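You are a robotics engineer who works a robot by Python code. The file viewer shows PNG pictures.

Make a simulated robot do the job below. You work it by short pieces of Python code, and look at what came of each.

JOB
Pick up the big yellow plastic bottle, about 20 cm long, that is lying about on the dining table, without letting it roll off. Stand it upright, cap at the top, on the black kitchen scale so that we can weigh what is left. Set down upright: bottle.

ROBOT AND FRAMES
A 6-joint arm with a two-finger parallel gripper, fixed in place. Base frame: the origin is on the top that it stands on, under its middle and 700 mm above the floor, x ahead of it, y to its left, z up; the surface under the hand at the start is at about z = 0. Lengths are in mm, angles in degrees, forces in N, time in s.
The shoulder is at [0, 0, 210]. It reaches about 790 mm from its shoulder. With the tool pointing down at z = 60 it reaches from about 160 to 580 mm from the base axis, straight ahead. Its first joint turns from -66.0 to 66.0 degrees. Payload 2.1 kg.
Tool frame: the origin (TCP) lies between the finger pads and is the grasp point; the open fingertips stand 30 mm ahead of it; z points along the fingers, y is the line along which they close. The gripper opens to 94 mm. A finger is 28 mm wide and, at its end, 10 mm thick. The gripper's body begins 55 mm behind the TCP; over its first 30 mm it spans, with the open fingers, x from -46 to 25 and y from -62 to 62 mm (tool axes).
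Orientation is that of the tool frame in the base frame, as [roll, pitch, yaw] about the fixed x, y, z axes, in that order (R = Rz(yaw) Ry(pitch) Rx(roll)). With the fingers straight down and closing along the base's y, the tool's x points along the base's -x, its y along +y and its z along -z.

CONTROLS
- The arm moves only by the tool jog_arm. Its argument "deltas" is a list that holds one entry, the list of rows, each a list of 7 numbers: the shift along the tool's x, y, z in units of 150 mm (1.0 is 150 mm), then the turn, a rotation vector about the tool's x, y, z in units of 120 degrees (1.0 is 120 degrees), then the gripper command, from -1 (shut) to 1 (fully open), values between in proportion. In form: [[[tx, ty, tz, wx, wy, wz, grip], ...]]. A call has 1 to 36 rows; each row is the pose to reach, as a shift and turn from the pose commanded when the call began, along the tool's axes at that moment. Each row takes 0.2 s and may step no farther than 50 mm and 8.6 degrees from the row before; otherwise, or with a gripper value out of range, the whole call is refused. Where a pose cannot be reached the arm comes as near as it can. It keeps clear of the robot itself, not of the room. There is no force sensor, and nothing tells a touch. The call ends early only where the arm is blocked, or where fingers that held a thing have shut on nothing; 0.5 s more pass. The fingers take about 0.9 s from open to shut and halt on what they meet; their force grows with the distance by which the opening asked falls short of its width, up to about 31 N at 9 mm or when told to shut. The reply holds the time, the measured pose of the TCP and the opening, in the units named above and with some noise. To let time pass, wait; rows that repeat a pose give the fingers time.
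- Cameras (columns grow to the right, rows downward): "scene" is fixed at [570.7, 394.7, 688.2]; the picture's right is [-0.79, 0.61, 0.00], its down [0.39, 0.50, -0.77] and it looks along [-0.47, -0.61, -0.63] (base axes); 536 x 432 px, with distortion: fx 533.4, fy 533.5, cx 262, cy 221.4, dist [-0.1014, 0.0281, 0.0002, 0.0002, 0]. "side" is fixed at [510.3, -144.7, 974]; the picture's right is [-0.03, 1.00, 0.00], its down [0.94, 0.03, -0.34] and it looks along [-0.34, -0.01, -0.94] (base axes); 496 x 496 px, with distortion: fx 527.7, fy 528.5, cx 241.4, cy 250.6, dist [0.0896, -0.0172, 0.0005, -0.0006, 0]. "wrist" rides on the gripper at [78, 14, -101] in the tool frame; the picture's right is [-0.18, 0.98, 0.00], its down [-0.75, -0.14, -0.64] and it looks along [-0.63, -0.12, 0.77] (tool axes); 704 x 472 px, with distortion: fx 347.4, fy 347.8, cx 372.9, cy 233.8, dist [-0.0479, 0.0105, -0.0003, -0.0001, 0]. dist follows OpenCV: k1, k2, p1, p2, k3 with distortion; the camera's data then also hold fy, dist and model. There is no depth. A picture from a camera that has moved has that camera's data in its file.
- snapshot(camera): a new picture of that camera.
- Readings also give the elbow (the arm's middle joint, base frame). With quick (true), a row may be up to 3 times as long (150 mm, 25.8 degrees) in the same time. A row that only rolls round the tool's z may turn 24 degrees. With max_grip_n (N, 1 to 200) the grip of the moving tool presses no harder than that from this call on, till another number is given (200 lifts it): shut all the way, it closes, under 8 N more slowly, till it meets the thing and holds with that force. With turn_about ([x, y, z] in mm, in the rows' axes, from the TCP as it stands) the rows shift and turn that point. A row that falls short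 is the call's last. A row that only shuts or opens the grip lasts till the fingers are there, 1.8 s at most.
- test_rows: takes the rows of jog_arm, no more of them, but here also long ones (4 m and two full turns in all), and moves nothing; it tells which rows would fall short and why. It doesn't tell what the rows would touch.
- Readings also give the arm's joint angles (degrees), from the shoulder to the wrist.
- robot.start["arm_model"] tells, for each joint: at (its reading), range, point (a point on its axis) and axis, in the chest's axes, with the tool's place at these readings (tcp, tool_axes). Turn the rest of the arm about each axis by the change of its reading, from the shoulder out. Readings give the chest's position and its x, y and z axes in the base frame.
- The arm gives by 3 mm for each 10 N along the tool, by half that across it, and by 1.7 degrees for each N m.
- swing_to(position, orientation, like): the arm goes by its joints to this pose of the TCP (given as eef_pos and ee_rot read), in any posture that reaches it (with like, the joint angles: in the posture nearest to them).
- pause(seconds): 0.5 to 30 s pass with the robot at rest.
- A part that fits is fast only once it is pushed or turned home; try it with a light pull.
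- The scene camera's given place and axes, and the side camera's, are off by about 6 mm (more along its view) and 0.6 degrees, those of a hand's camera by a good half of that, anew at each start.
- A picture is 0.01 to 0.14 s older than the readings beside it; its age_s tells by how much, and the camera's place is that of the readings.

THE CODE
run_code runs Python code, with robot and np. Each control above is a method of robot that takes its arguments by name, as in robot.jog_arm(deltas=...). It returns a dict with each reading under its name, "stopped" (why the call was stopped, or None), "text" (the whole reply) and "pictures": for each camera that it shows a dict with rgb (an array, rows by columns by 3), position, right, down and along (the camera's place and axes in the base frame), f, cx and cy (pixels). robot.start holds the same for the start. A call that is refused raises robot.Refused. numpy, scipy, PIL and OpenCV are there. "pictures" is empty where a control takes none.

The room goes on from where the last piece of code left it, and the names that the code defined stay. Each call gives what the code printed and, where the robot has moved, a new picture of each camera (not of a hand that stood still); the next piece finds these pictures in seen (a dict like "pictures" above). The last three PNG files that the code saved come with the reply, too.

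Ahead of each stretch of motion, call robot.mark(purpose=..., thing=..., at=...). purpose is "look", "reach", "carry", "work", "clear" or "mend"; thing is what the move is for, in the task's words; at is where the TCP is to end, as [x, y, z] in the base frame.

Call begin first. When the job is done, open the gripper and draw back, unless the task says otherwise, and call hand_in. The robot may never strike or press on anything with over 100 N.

Request:
begin()

```text
The code runs in /workdir/runs/start0.
time_s: 0.0
eef_pos: [202.8, -256.4, 369.3]
ee_rot: [180.0, -0.1, 180.0]
width: 93.9
joint angles: [51.6, 0.3, 0.0, 65.2, 0.0, 90.0, -51.6]
elbow: [1.6, -1.2, 464.6]
chest position: [0.1, -0.1, 210.5]
chest axes: [[1.0, 0.0, 0.0], [0.0, 1.0, 0.0], [0.0, 0.0, 1.0]]
at 0 s; pictures: scene, wrist, side
```

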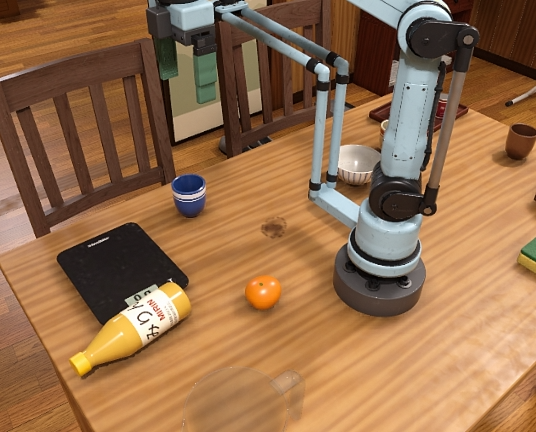

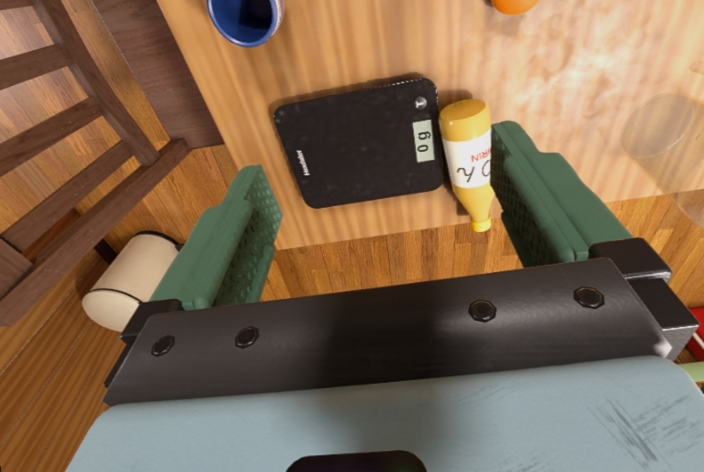

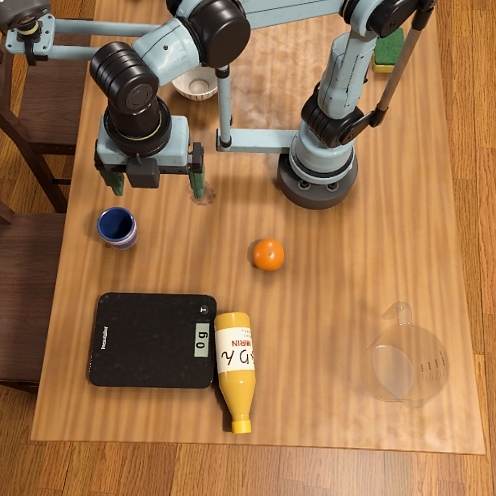

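```python
import pprint
from PIL import Image
s=robot.start
for k,v in s.items():
    if k!='pictures': print(k); pprint.pprint(v)
for k,p in s['pictures'].items():
    print(k,{a:b for a,b in p.items() if a!='rgb'})
P=s['pictures']
def crop(p,box,sc,name):
    im=Image.fromarray(p['rgb']).crop(box); im=im.resize((im.width*sc,im.height*sc),Image.BICUBIC); im.save(name)
crop(P['side'],(70,270,290,460),5,'a.png')
crop(P['scene'],(40,200,240,400),5,'b.png')
crop(P['wrist'],(260,50,520,260),4,'c.png')
```

```text
stopped
None
text
('time_s: 0.0\n'
 'eef_pos: [202.8, -256.4, 369.3]\n'
 'ee_rot: [180.0, -0.1, 180.0]\n'
 'width: 93.9\n'
 'joint angles: [51.6, 0.3, 0.0, 65.2, 0.0, 90.0, -51.6]\n'
 'elbow: [1.6, -1.2, 464.6]\n'
 'chest position: [0.1, -0.1, 210.5]\n'
 'chest axes: [[1.0, 0.0, 0.0], [0.0, 1.0, 0.0], [0.0, 0.0, 1.0]]')
time_s
0.0
eef_pos
[202.8, -256.4, 369.3]
ee_rot
[180.0, -0.1, 180.0]
width
93.9
joint angles
[51.6, 0.3, 0.0, 65.2, 0.0, 90.0, -51.6]
elbow
[1.6, -1.2, 464.6]
chest position
[0.1, -0.1, 210.5]
chest axes
[[1.0, 0.0, 0.0], [0.0, 1.0, 0.0], [0.0, 0.0, 1.0]]
arm_model
{'at': [51.56, 0.25, 0.0, 65.21, 0.0, 90.0, -51.56],
 'axis': [[0.0, 0.0, -1.0],
          [0.0, 0.0, 0.0],
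          [0.0, 0.0, 0.0],
          [0.0, 0.0, 0.0],
          [0.6217, -0.7833, 0.0],
          [0.7833, 0.6216, -0.0001],
          [0.0, -0.0001, -1.0]],
 'point': [[0.0, 0.0, -110.0],
           [0.0, 0.0, 0.0],
           [0.2, -0.3, 75.0],
           [0.7, -0.9, 250.0],
           [141.8, -178.7, 354.8],
           [204.0, -257.0, 354.8],
           [203.9, -257.0, 293.8]],
 'range': [[-64.0, 64.0],
           [-52.0, 84.0],
           [0.0, 0.0],
           [28.0, 167.0],
           [-164.0, 164.0],
           [-115.0, 115.0],
           [-172.0, 172.0]],
 'slides': [False, False, False, False, False, False, False],
 'tcp': [203.9, -257.0, 158.8],
 'tool_axes': [[-1.0, 0.0, 0.0], [0.0, 1.0, -0.0001], [0.0, -0.0001, -1.0]]}
scene {'position': array([570.7, 394.7, 688.2]), 'right': array([-0.7906,  0.6124,  0.    ]), 'down': array([ 0.3882,  0.5011, -0.7734]), 'along': array([-0.4736, -0.6114, -0.6339]), 'f': 533.4, 'cx': 262.0, 'cy': 221.4, 'fy': 533.5, 'dist': array([-0.1014,  0.0281,  0.0002,  0.0002,  0.    ]), 'model': 'radial', 'age_s': 0.087}
wrist {'position': array([ 126.2, -243.3,  469. ]), 'right': array([ 1.847e-01,  9.828e-01, -1.000e-04]), 'down': array([ 0.7533, -0.1416,  0.6422]), 'along': array([ 0.6311, -0.1187, -0.7665]), 'f': 347.4, 'cx': 372.9, 'cy': 233.8, 'fy': 347.8, 'dist': array([-0.0479,  0.0105, -0.0003, -0.0001,  0.    ]), 'model': 'radial', 'age_s': 0.075}
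side {'position': array([ 510.3, -144.7,  974. ]), 'right': array([-0.0302,  0.9995,  0.    ]), 'down': array([ 0.9416,  0.0284, -0.3356]), 'along': array([-0.3354, -0.0101, -0.942 ]), 'f': 527.7, 'cx': 241.4, 'cy': 250.6, 'fy': 528.5, 'dist': array([ 0.0896, -0.0172,  0.0005, -0.0006,  0.    ]), 'model': 'radial', 'age_s': 0.088}
at 0 s; pictures: a.png, b.png, c.png
```

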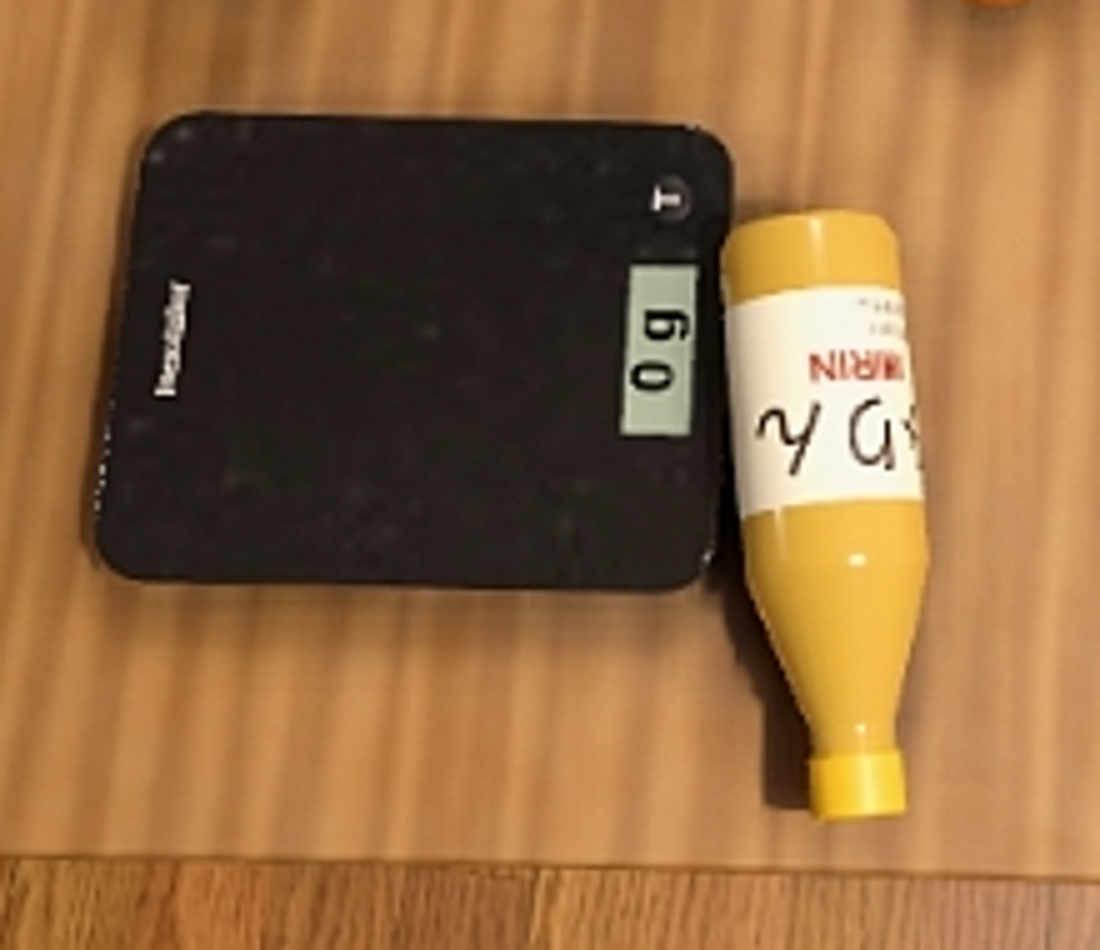

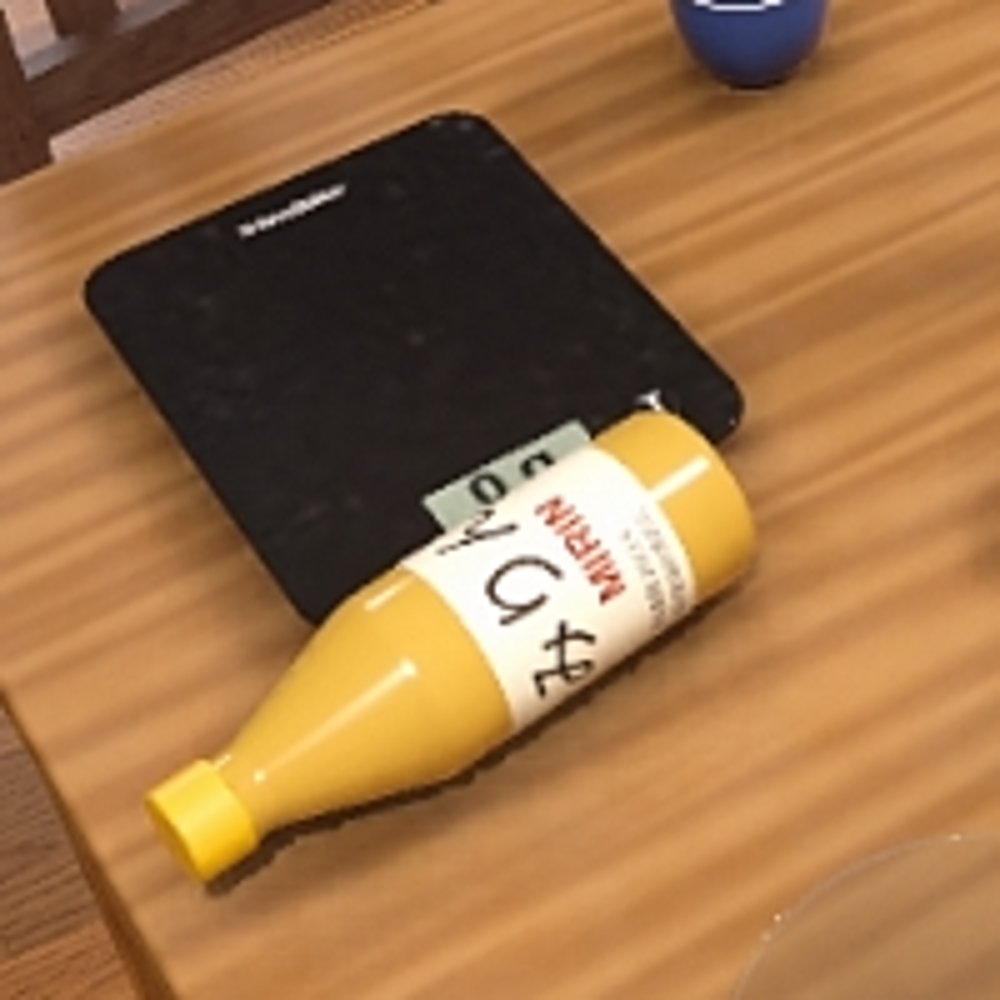

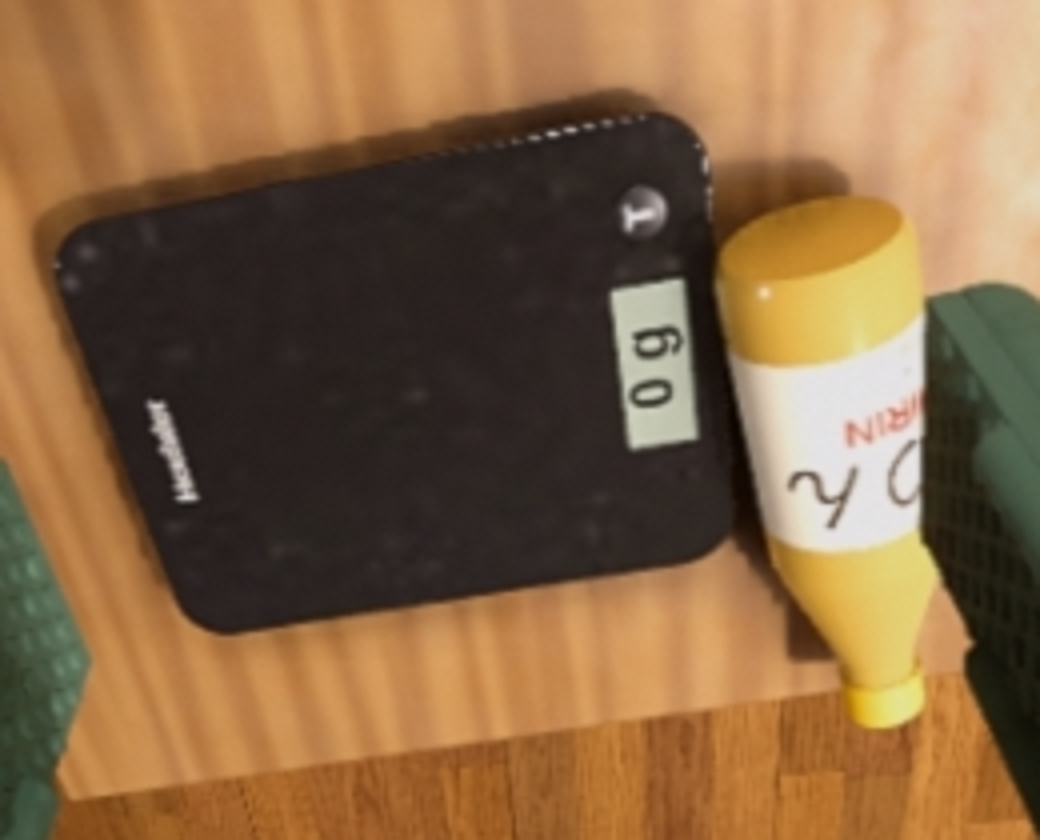

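```python
import cv2
from scipy.spatial.transform import Rotation as Rot
def ray(p,uv):
    K=np.array([[p['f'],0,p['cx']],[0,p['fy'],p['cy']],[0,0,1]])
    n=cv2.undistortPoints(np.array([[uv]],float),K,np.array(p['dist'],float))[0,0]
    d=n[0]*p['right']+n[1]*p['down']+p['along']
    return np.array(p['position'],float),d/np.linalg.norm(d)
def proj(p,X):
    X=np.atleast_2d(X)-p['position']
    c=np.stack([X@p['right'],X@p['down'],X@p['along']],1)
    K=np.array([[p['f'],0,p['cx']],[0,p['fy'],p['cy']],[0,0,1]])
    return cv2.projectPoints(c,np.zeros(3),np.zeros(3),K,np.array(p['dist'],float))[0][:,0]
def onz(p,uv,z):
    o,d=ray(p,uv); return o+d*(z-o[2])/d[2]
def tri(rs):
    A=sum(np.eye(3)-np.outer(d,d) for o,d in rs); b=sum((np.eye(3)-np.outer(d,d))@o for o,d in rs)
    X=np.linalg.solve(A,b)
    return X,[round(float(np.linalg.norm(np.cross(X-o,d))),1) for o,d in rs]
np.set_printoptions(precision=1,suppress=True)
un=lambda uv,off,sc:((uv[0]+.5)/sc-.5+off[0],(uv[1]+.5)/sc-.5+off[1])
sd=lambda uv:un(uv,(70,270),5); sn=lambda uv:un(uv,(40,200),5); wr=lambda uv:un(uv,(260,50),4)
F={'dTL':((630,264),(573,420),(611,292)),'dBL':((621,433),(423,498),(629,450)),'dTR':((698,266),None,(683,278)),'dBR':((690,436),None,(698,438)),
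'T':((670,198),(655,402),(644,212)),'logo':((172,340),(292,210),(172,452)),'spot':((428,330),(417,339),(418,395)),'cap':((860,815),(178,838),None),
'N':((813,369),(548,507),(850,436))}
for k,(a,b,c) in F.items():
    rs=[ray(P['side'],sd(a))]
    if b: rs.append(ray(P['scene'],sn(b)))
    if c: rs.append(ray(P['wrist'],wr(c)))
    print(k,tri(rs), [tri([rs[i],rs[j]])[0] for i in range(len(rs)) for j in range(i)])
for uv in [(725,290),(903,285),(745,520),(925,502),(812,210),(858,818),(810,790),(906,785),(750,570),(928,560)]:
    print(uv,onz(P['side'],sd(uv),32))
for uv in [(140,108),(738,125),(712,595),(85,578)]:
    print(uv,onz(P['side'],sd(uv),20))
print('orange',tri([ray(P['side'],(268,255)),ray(P['scene'],(263,292))]))
print('cup top',tri([ray(P['side'],(116,224)),ray(P['scene'],(189,185))]))
print('jug top',tri([ray(P['side'],(411,364)),ray(P['scene'],(234,410))]))
```

```text
dTL (array([ 317.2, -230.4,   19.1]), [6.5, 6.4, 5.3]) [array([ 316.1, -235.8,   13.4]), array([ 313. , -229.6,   28.2]), array([ 320.4, -227.9,   17.8])]
dBL (array([ 377. , -230.1,   18.4]), [5.8, 5.1, 4.5]) [array([ 376.1, -235.1,   12.7]), array([ 372.9, -229.5,   25.8]), array([ 379.9, -227.6,   17.4])]
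dTR (array([ 312.8, -205.4,   27.6]), [3.7, 3.7]) [array([ 312.8, -205.4,   27.6])]
dBR (array([ 373.1, -205. ,   25.2]), [3.8, 3.8]) [array([ 373.1, -205. ,   25.2])]
T (array([ 291.8, -217.1,   22.3]), [5.5, 5.9, 5.5]) [array([ 291.1, -222.1,   17.5]), array([ 288.4, -216.3,   29.5]), array([ 294.3, -214.6,   21.5])]
logo (array([ 348.9, -394.3,   17.2]), [6.2, 6.6, 5.4]) [array([ 348.6, -398.7,   15.4]), array([ 344.7, -391.7,   22.1]), array([ 352.1, -393. ,   15.3])]
spot (array([ 342.7, -301.8,   17.5]), [6.5, 5.8, 5.4]) [array([ 341.7, -307.7,   12.4]), array([ 338.7, -300.2,   24.9]), array([ 345.8, -299.3,   16.3])]
cap (array([ 501.5, -145.1,   23.6]), [4.3, 4.3]) [array([ 501.5, -145.1,   23.6])]
N (array([ 359.7, -161. ,   63.6]), [5.8, 5.1, 4.7]) [array([ 358.6, -166. ,   57. ]), array([ 355.8, -161.5,   71.1]), array([ 362.6, -158. ,   62.9])]
(725, 290) [ 323.  -198.5   32. ]
(903, 285) [ 319.3 -134.6   32. ]
(745, 520) [ 403.  -187.6   32. ]
(925, 502) [ 395.1 -125.1   32. ]
(812, 210) [ 292.9 -168.3   32. ]
(858, 818) [ 498.2 -145.3   32. ]
(810, 790) [ 490.  -161.7   32. ]
(906, 785) [ 487.5 -129.5   32. ]
(750, 570) [ 419.7 -185.1   32. ]
(928, 560) [ 414.6 -123.6   32. ]
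(140, 108) [ 258.4 -419.1   20. ]
(738, 125) [ 258.8 -197.3   20. ]
(712, 595) [ 427.3 -198.5   20. ]
(85, 578) [ 426.6 -416.3   20. ]
orange (array([ 178.5, -104.3,   12.4]), [3.1, 3.1])
cup top (array([ 145.7, -388.9,   64.8]), [4.2, 4.2])
jug top (array([391.8, 113.7, 136.9]), [1.8, 1.8])
at 0 s; pictures: none, as the robot has not moved
```

```python
crop(P['side'],(0,0,400,260),3,'a.png')
crop(P['scene'],(130,0,490,330),3,'b.png')
crop(P['wrist'],(130,100,680,330),2,'c.png')
print('bracket',tri([ray(P['side'],(30,35)),ray(P['scene'],(222,8))]))
print('link foot',tri([ray(P['side'],(224,143)),ray(P['scene'],(316,192))]))
def Rt(head,pitch):
    # tool z at heading 'head', pitched down by 'pitch' (90 straight down); y horizontal
    return Rot.from_euler('z',head,degrees=True).as_matrix()@Rot.from_euler('y',90+pitch,degrees=True).as_matrix()
def ik(p,R):
    w=np.array(p)-196*R[:,2]; az=np.arctan2(w[1],w[0]); r=np.hypot(*w[:2])-100; z=w[2]-210.5
    d=np.hypot(r,z); a=np.arctan2(r,z); b=np.arccos(d/500)
    zl=Rot.from_euler('z',-az).as_matrix()@R[:,2]
    return np.degrees([-az,a-b,a+b,np.arctan2(zl[1],-zl[2]),np.arccos(zl[0])]),w
def cur(r): return np.array(r['eef_pos'],float),Rot.from_euler('xyz',r['ee_rot'],degrees=True).as_matrix()
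def rows(p0,R0,poses):
    return [[[*(R0.T@(np.array(p)-p0)/150),*(Rot.from_matrix(R0.T@R).as_rotvec(degrees=True)/120),g] for p,R,g in poses]]
p0,R0=cur(s)
print(ik(p0,R0))
print('grasp',ik([385,-155,40],Rt(6.5,110)))
for h in [0,-10,-20,-30,-42,-55,-65,-75]:
    print(h,ik([343,-315,112],Rt(h,20)))
    t=robot.test_rows(deltas=rows(p0,R0,[([415,-152,130],Rt(6.5,110),1),([385,-155,40],Rt(6.5,110),1),([385,-160,150],Rt(6.5,110),1),([343,-315,170],Rt(h,20),1),([343,-315,108],Rt(h,20),1),(np.array([343,-315,108])-80*Rt(h,20)[:,2]+[0,0,20],Rt(h,20),1)]))
    print(t['text'])
```

```text
bracket (array([   5.1, -448. ,  378.8]), [7.0, 7.0])
link foot (array([ -21.2, -195.3,   84.1]), [3.3, 3.3])
(array([51.6,  0. , 65.2, -0.1, 90.1]), array([ 203.1, -256.4,  565.3]))
grasp (array([ 18.1,  46.6, 129.3,  -8.6, 108.1]), array([ 451.6, -147.4,  224.2]))
0 (array([ 63.2,  37.7, 156.5,  67.8,  65. ]), array([ 158.8, -315. ,  179. ]))
would fall short: row 6 (row 6: joint 1 at its end (1 is at the shoulder); short by 82.0 mm and 0.0 degrees; no clear posture reaches the last pose from here; it does with the tool turned by [-10.0, 0.0, -28.0] degrees about the base axes)
-10 (array([ 60.3,  35.1, 160.8,  64.7,  53.1]), array([ 161.6, -283. ,  179. ]))
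would fall short: row 6 (row 6: joint 1 at its end (1 is at the shoulder); short by 56.0 mm and 0.0 degrees; no clear posture reaches the last pose from here; it does with the tool turned by [-10.0, 2.0, -28.0] degrees about the base axes)
-20 (array([ 56. ,  33.1, 164.4,  58.2,  40.5]), array([ 169.9, -252. ,  179. ]))
would fall short: row 6 (row 6: joint 1 at its end (1 is at the shoulder); short by 15.0 mm and 0.0 degrees; no clear posture reaches the last pose from here; it does with the tool turned by [-5.0, 2.0, -14.0] degrees about the base axes)
-30 (array([ 50.5,  32. , 167. ,  43.9,  28.4]), array([ 183.5, -222.9,  179. ]))
every row is in reach
-42 (array([ 42.9,  31.5, 168.2,   2.6,  20. ]), array([ 206.1, -191.8,  179. ]))
would fall short: row 5 (row 5: joint 3 at its end (1 is at the shoulder); short by 5.0 mm and 0.0 degrees; another posture of the arm reaches the last pose)
-55 (array([ 34.7,  32. , 167. , -43.7,  28.2]), array([ 237.4, -164.1,  179. ]))
every row is in reach
-65 (array([ 29.2,  33.1, 164.4, -58.1,  40.4]), array([ 265.2, -148.1,  179. ]))
every row is in reach
-75 (array([ 24.9,  35. , 160.8, -64.6,  52.9]), array([ 295.3, -137.1,  179. ]))
every row is in reach
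at 0 s; pictures: scene, wrist, side, a.png, b.png, c.png
```

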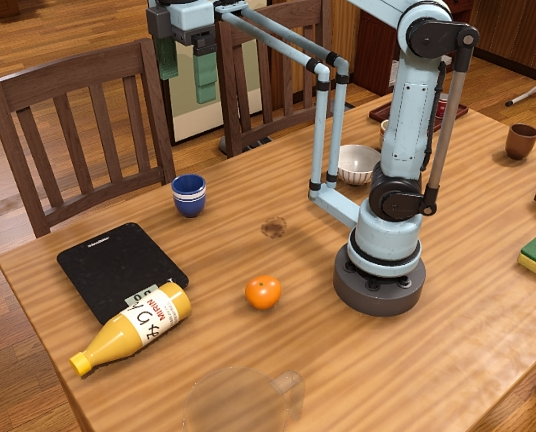

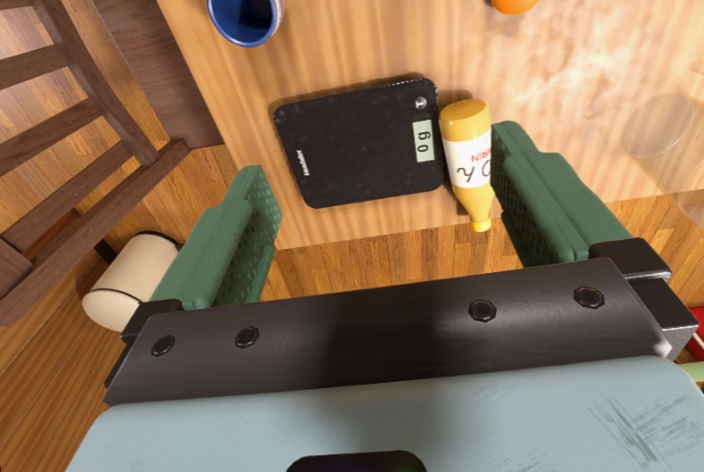

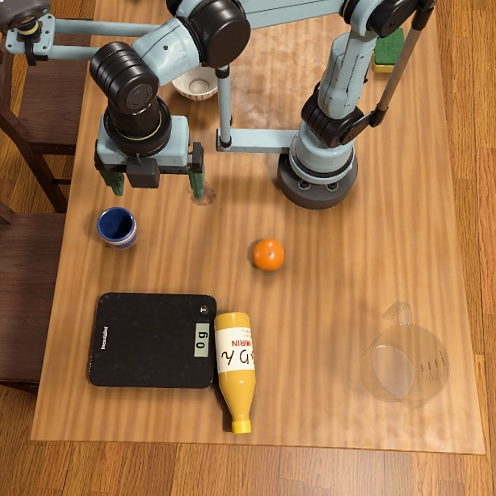

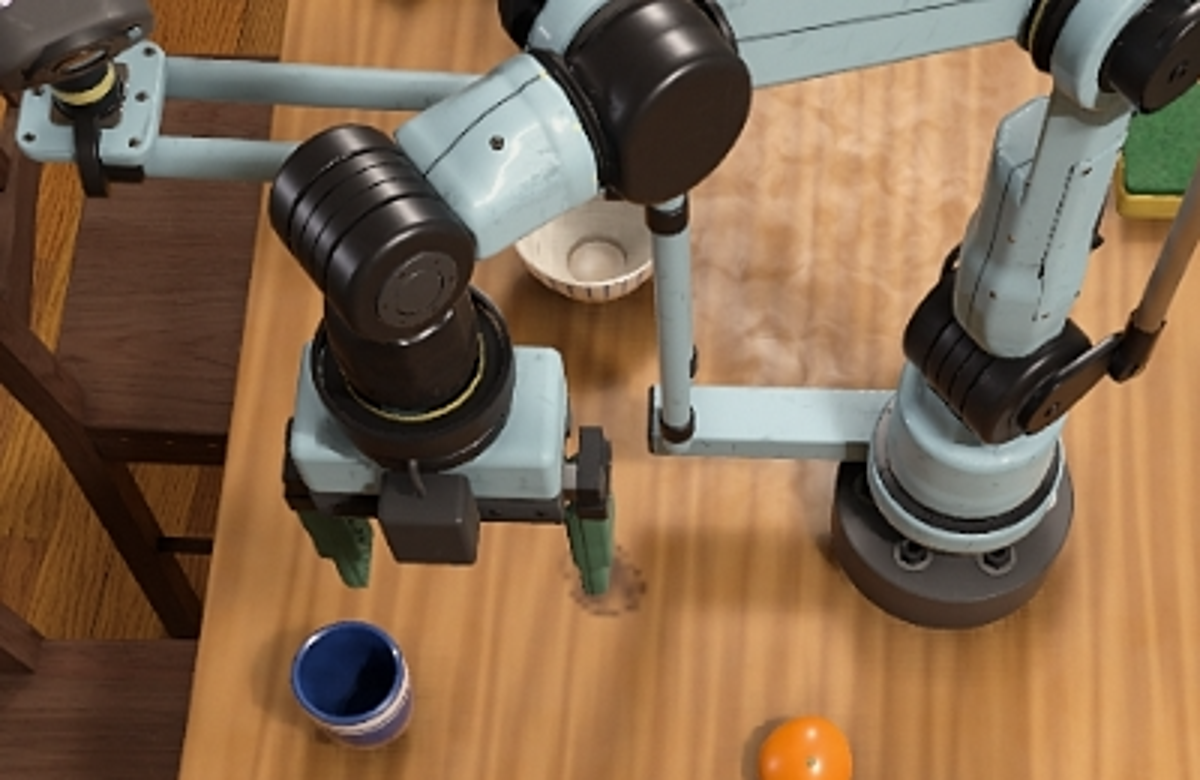

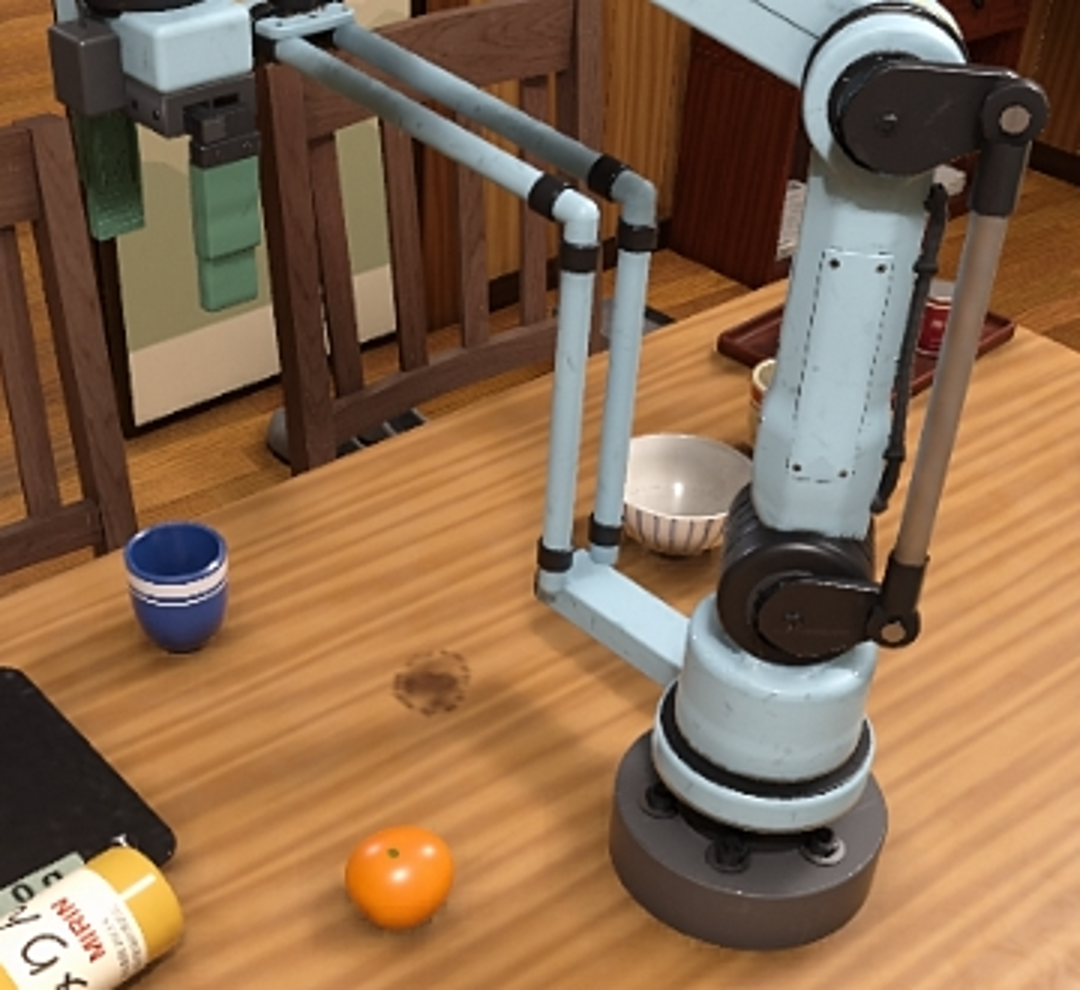

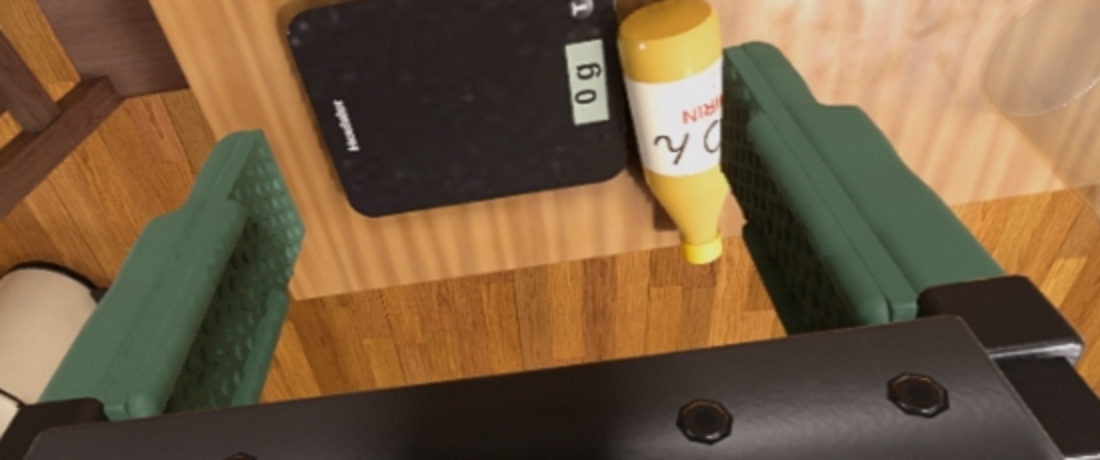

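```python
from PIL import ImageDraw
def overlay(p,box,sc,name,polys=(),gamma=1):
    a=(255*(p['rgb']/255.)**gamma).astype(np.uint8)
    im=Image.fromarray(a).crop(box); im=im.resize((im.width*sc,im.height*sc),Image.BICUBIC); d=ImageDraw.Draw(im)
    for X,c in polys:
        uv=(proj(p,np.array(X,float))-np.array(box[:2])+.5)*sc-.5
        if len(uv)==1: d.ellipse([*(uv[0]-3),*(uv[0]+3)],outline=c)
        else: d.line([tuple(u) for u in uv],fill=c,width=1)
    im.save(name)
pl=[]
for y in (-47,47):
    for z in (30,15,0,-15,-30):
        pl.append(([p0+R0@[14,y,z],p0+R0@[-14,y,z]],'red'))
    pl.append(([p0+R0@[14,y,30],p0+R0@[14,y*57/47,30]],'cyan'))
overlay(P['wrist'],(140,150,310,320),6,'a.png',pl,.6)
overlay(P['wrist'],(470,105,640,275),6,'b.png',pl,.6)
overlay(P['scene'],(140,20,230,115),10,'c.png',pl,.7)
```

```text
at 0 s; pictures: a.png, b.png, c.png
```

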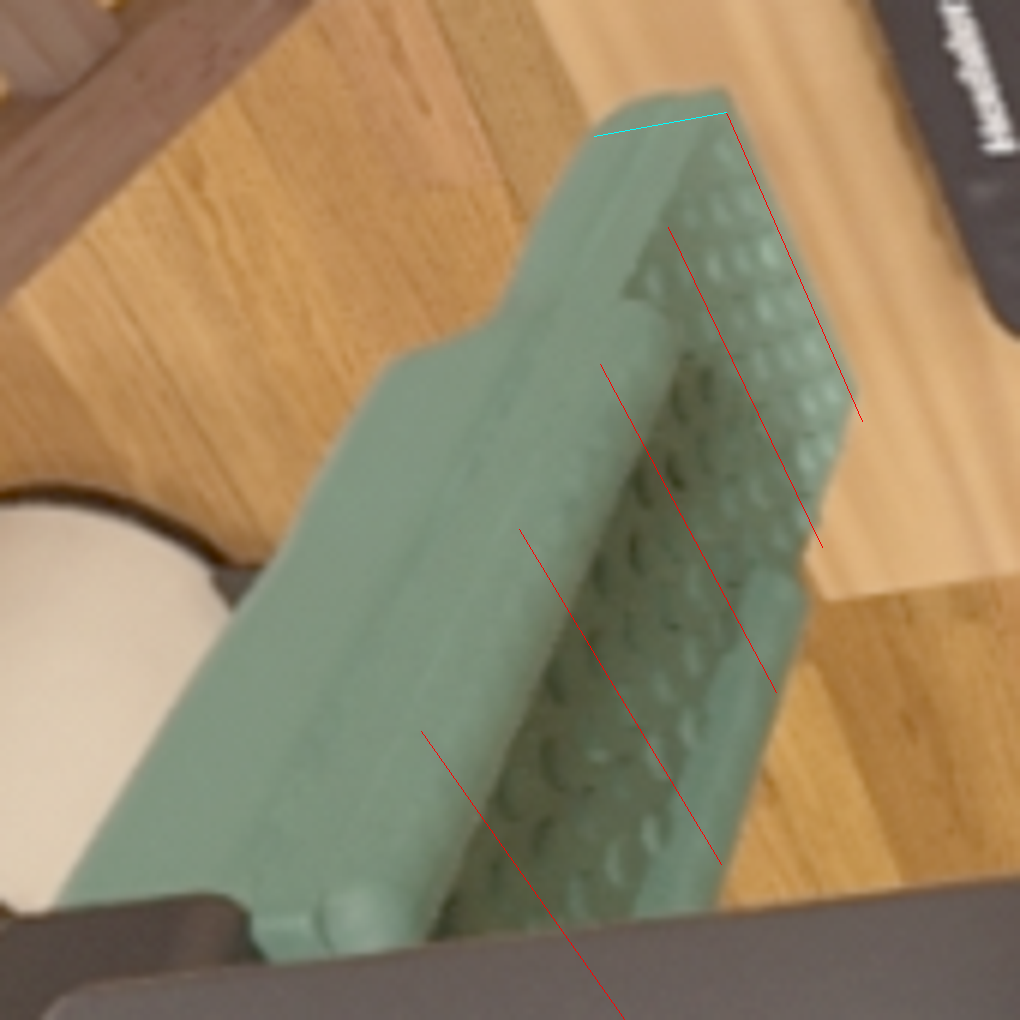

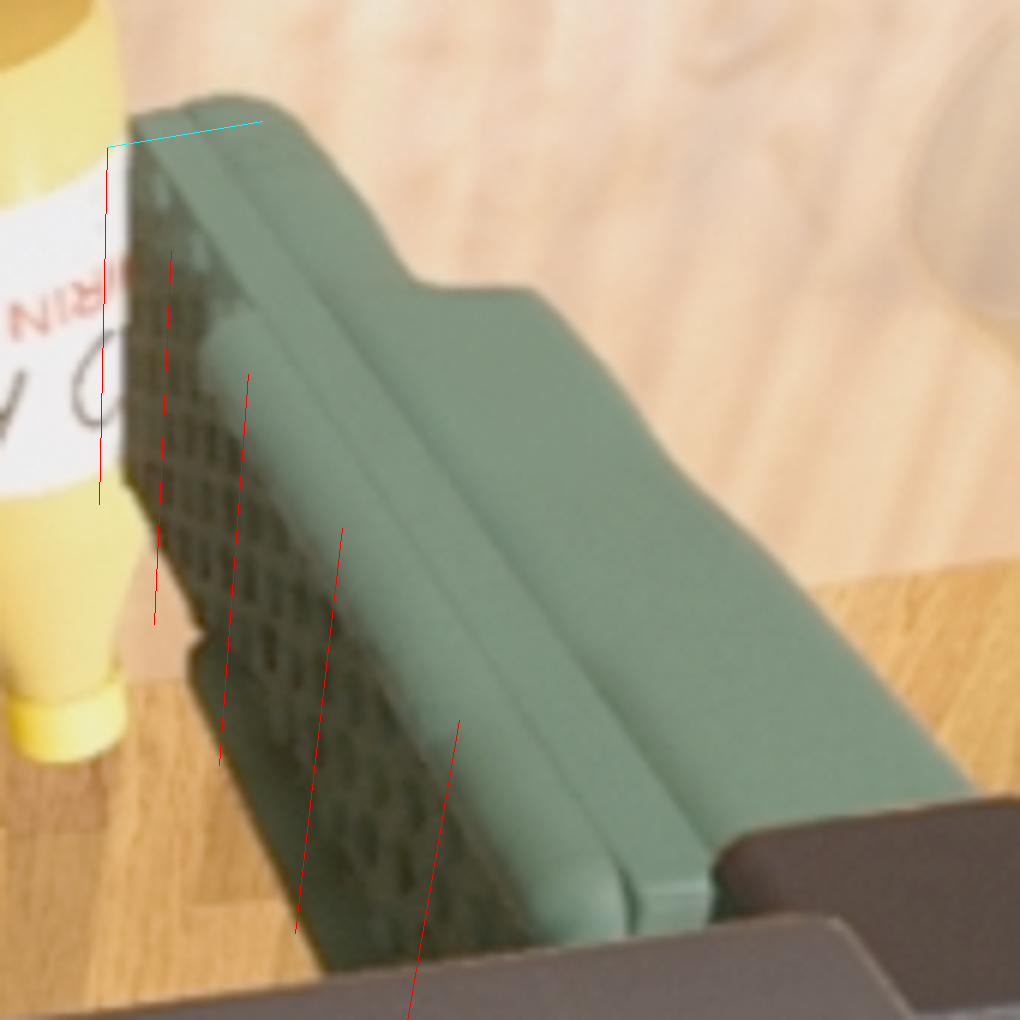

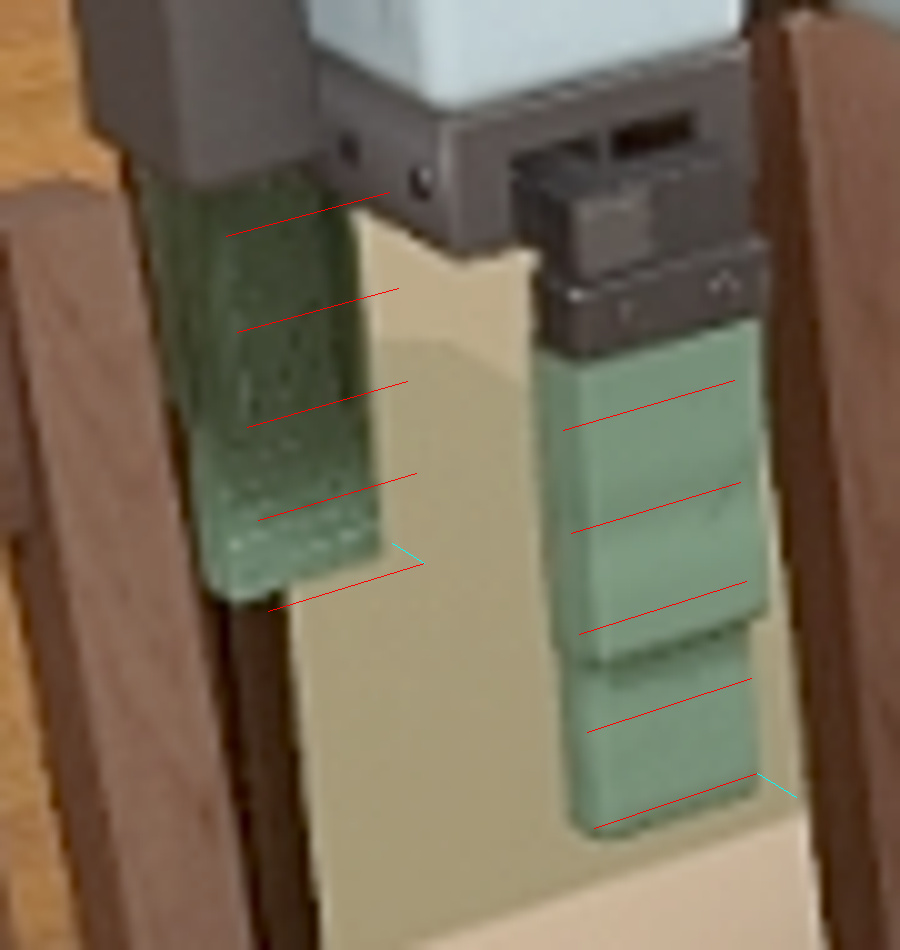

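```python
from scipy.spatial.transform import Slerp
cmd=[np.array([203.5,-256.8,369.3]),Rt(0,90)]
def ease(n):
    t=np.arange(1,n+1)/n; return t*t*(3-2*t)
def line(pa,Ra,pb,Rb,n,g):
    sl=Slerp([0,1],Rot.from_matrix([Ra,Rb]))
    return [(np.array(pa)+(np.array(pb)-pa)*t,sl(min(t,1)).as_matrix(),g) for t in ease(n)]
def go(poses,**kw):
    r=robot.jog_arm(deltas=rows(cmd[0],cmd[1],poses),**kw)
    cmd[0]=np.array(poses[-1][0],float); cmd[1]=poses[-1][1]
    print(r['text'],'\nstopped',r['stopped'],'\ncmd',cmd[0],Rot.from_matrix(cmd[1]).as_euler('xyz',degrees=True))
    return r
robot.mark(purpose='reach',thing='big yellow plastic bottle',at=[420,-149,130])
r=go(line(cmd[0],cmd[1],[420,-149,130],Rt(6.5,110),13,1))
```

```text
time_s: 3.0
eef_pos: [421.0, -148.8, 129.7]
ee_rot: [-179.8, -20.1, -173.4]
width: 93.9
joint angles: [16.1, 42.9, 0.0, 108.7, -8.2, 108.4, -24.0]
elbow: [164.2, -46.5, 393.0]
joints allow a turn about the tool's z of: [190.0, -140.0]
chest position: [0.1, -0.1, 210.5]
chest axes: [[1.0, 0.0, 0.0], [0.0, 1.0, 0.0], [0.0, 0.0, 1.0]] 
stopped None 
cmd [ 420. -149.  130.] [-180.   -20.  -173.5]
at 3 s; pictures: scene, wrist, side
```

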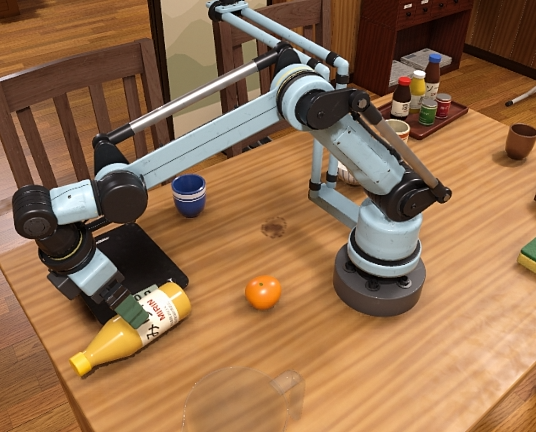

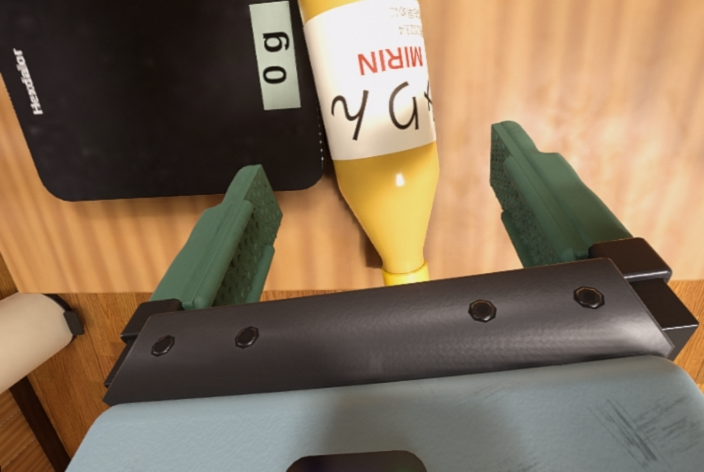

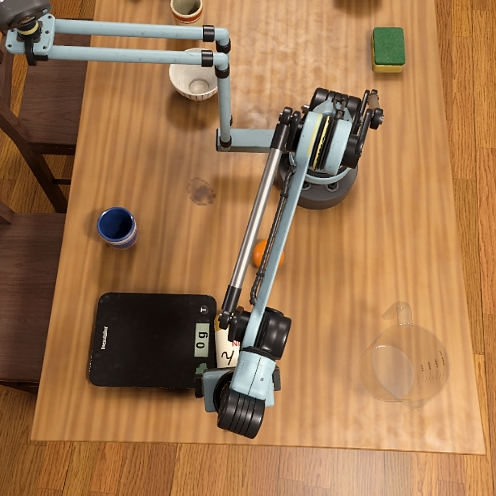

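```python
Q=dict(seen); r1=r; p1,R1=cur(r1)
overlay(Q['wrist'],(220,0,470,300),4,'a.png',[],.7)
overlay(Q['wrist'],(0,0,250,250),4,'b.png',[],.6)
pl=[]
for y in (-47,47):
    pl.append(([p1+R1@[14,y,30],p1+R1@[-14,y,30],p1+R1@[-14,y*57/47,30],p1+R1@[14,y*57/47,30],p1+R1@[14,y,30]],'red'))
overlay(Q['scene'],(60,250,200,385),8,'c.png',pl,.8)
```

```text
at 3 s; pictures: a.png, b.png, c.png
```

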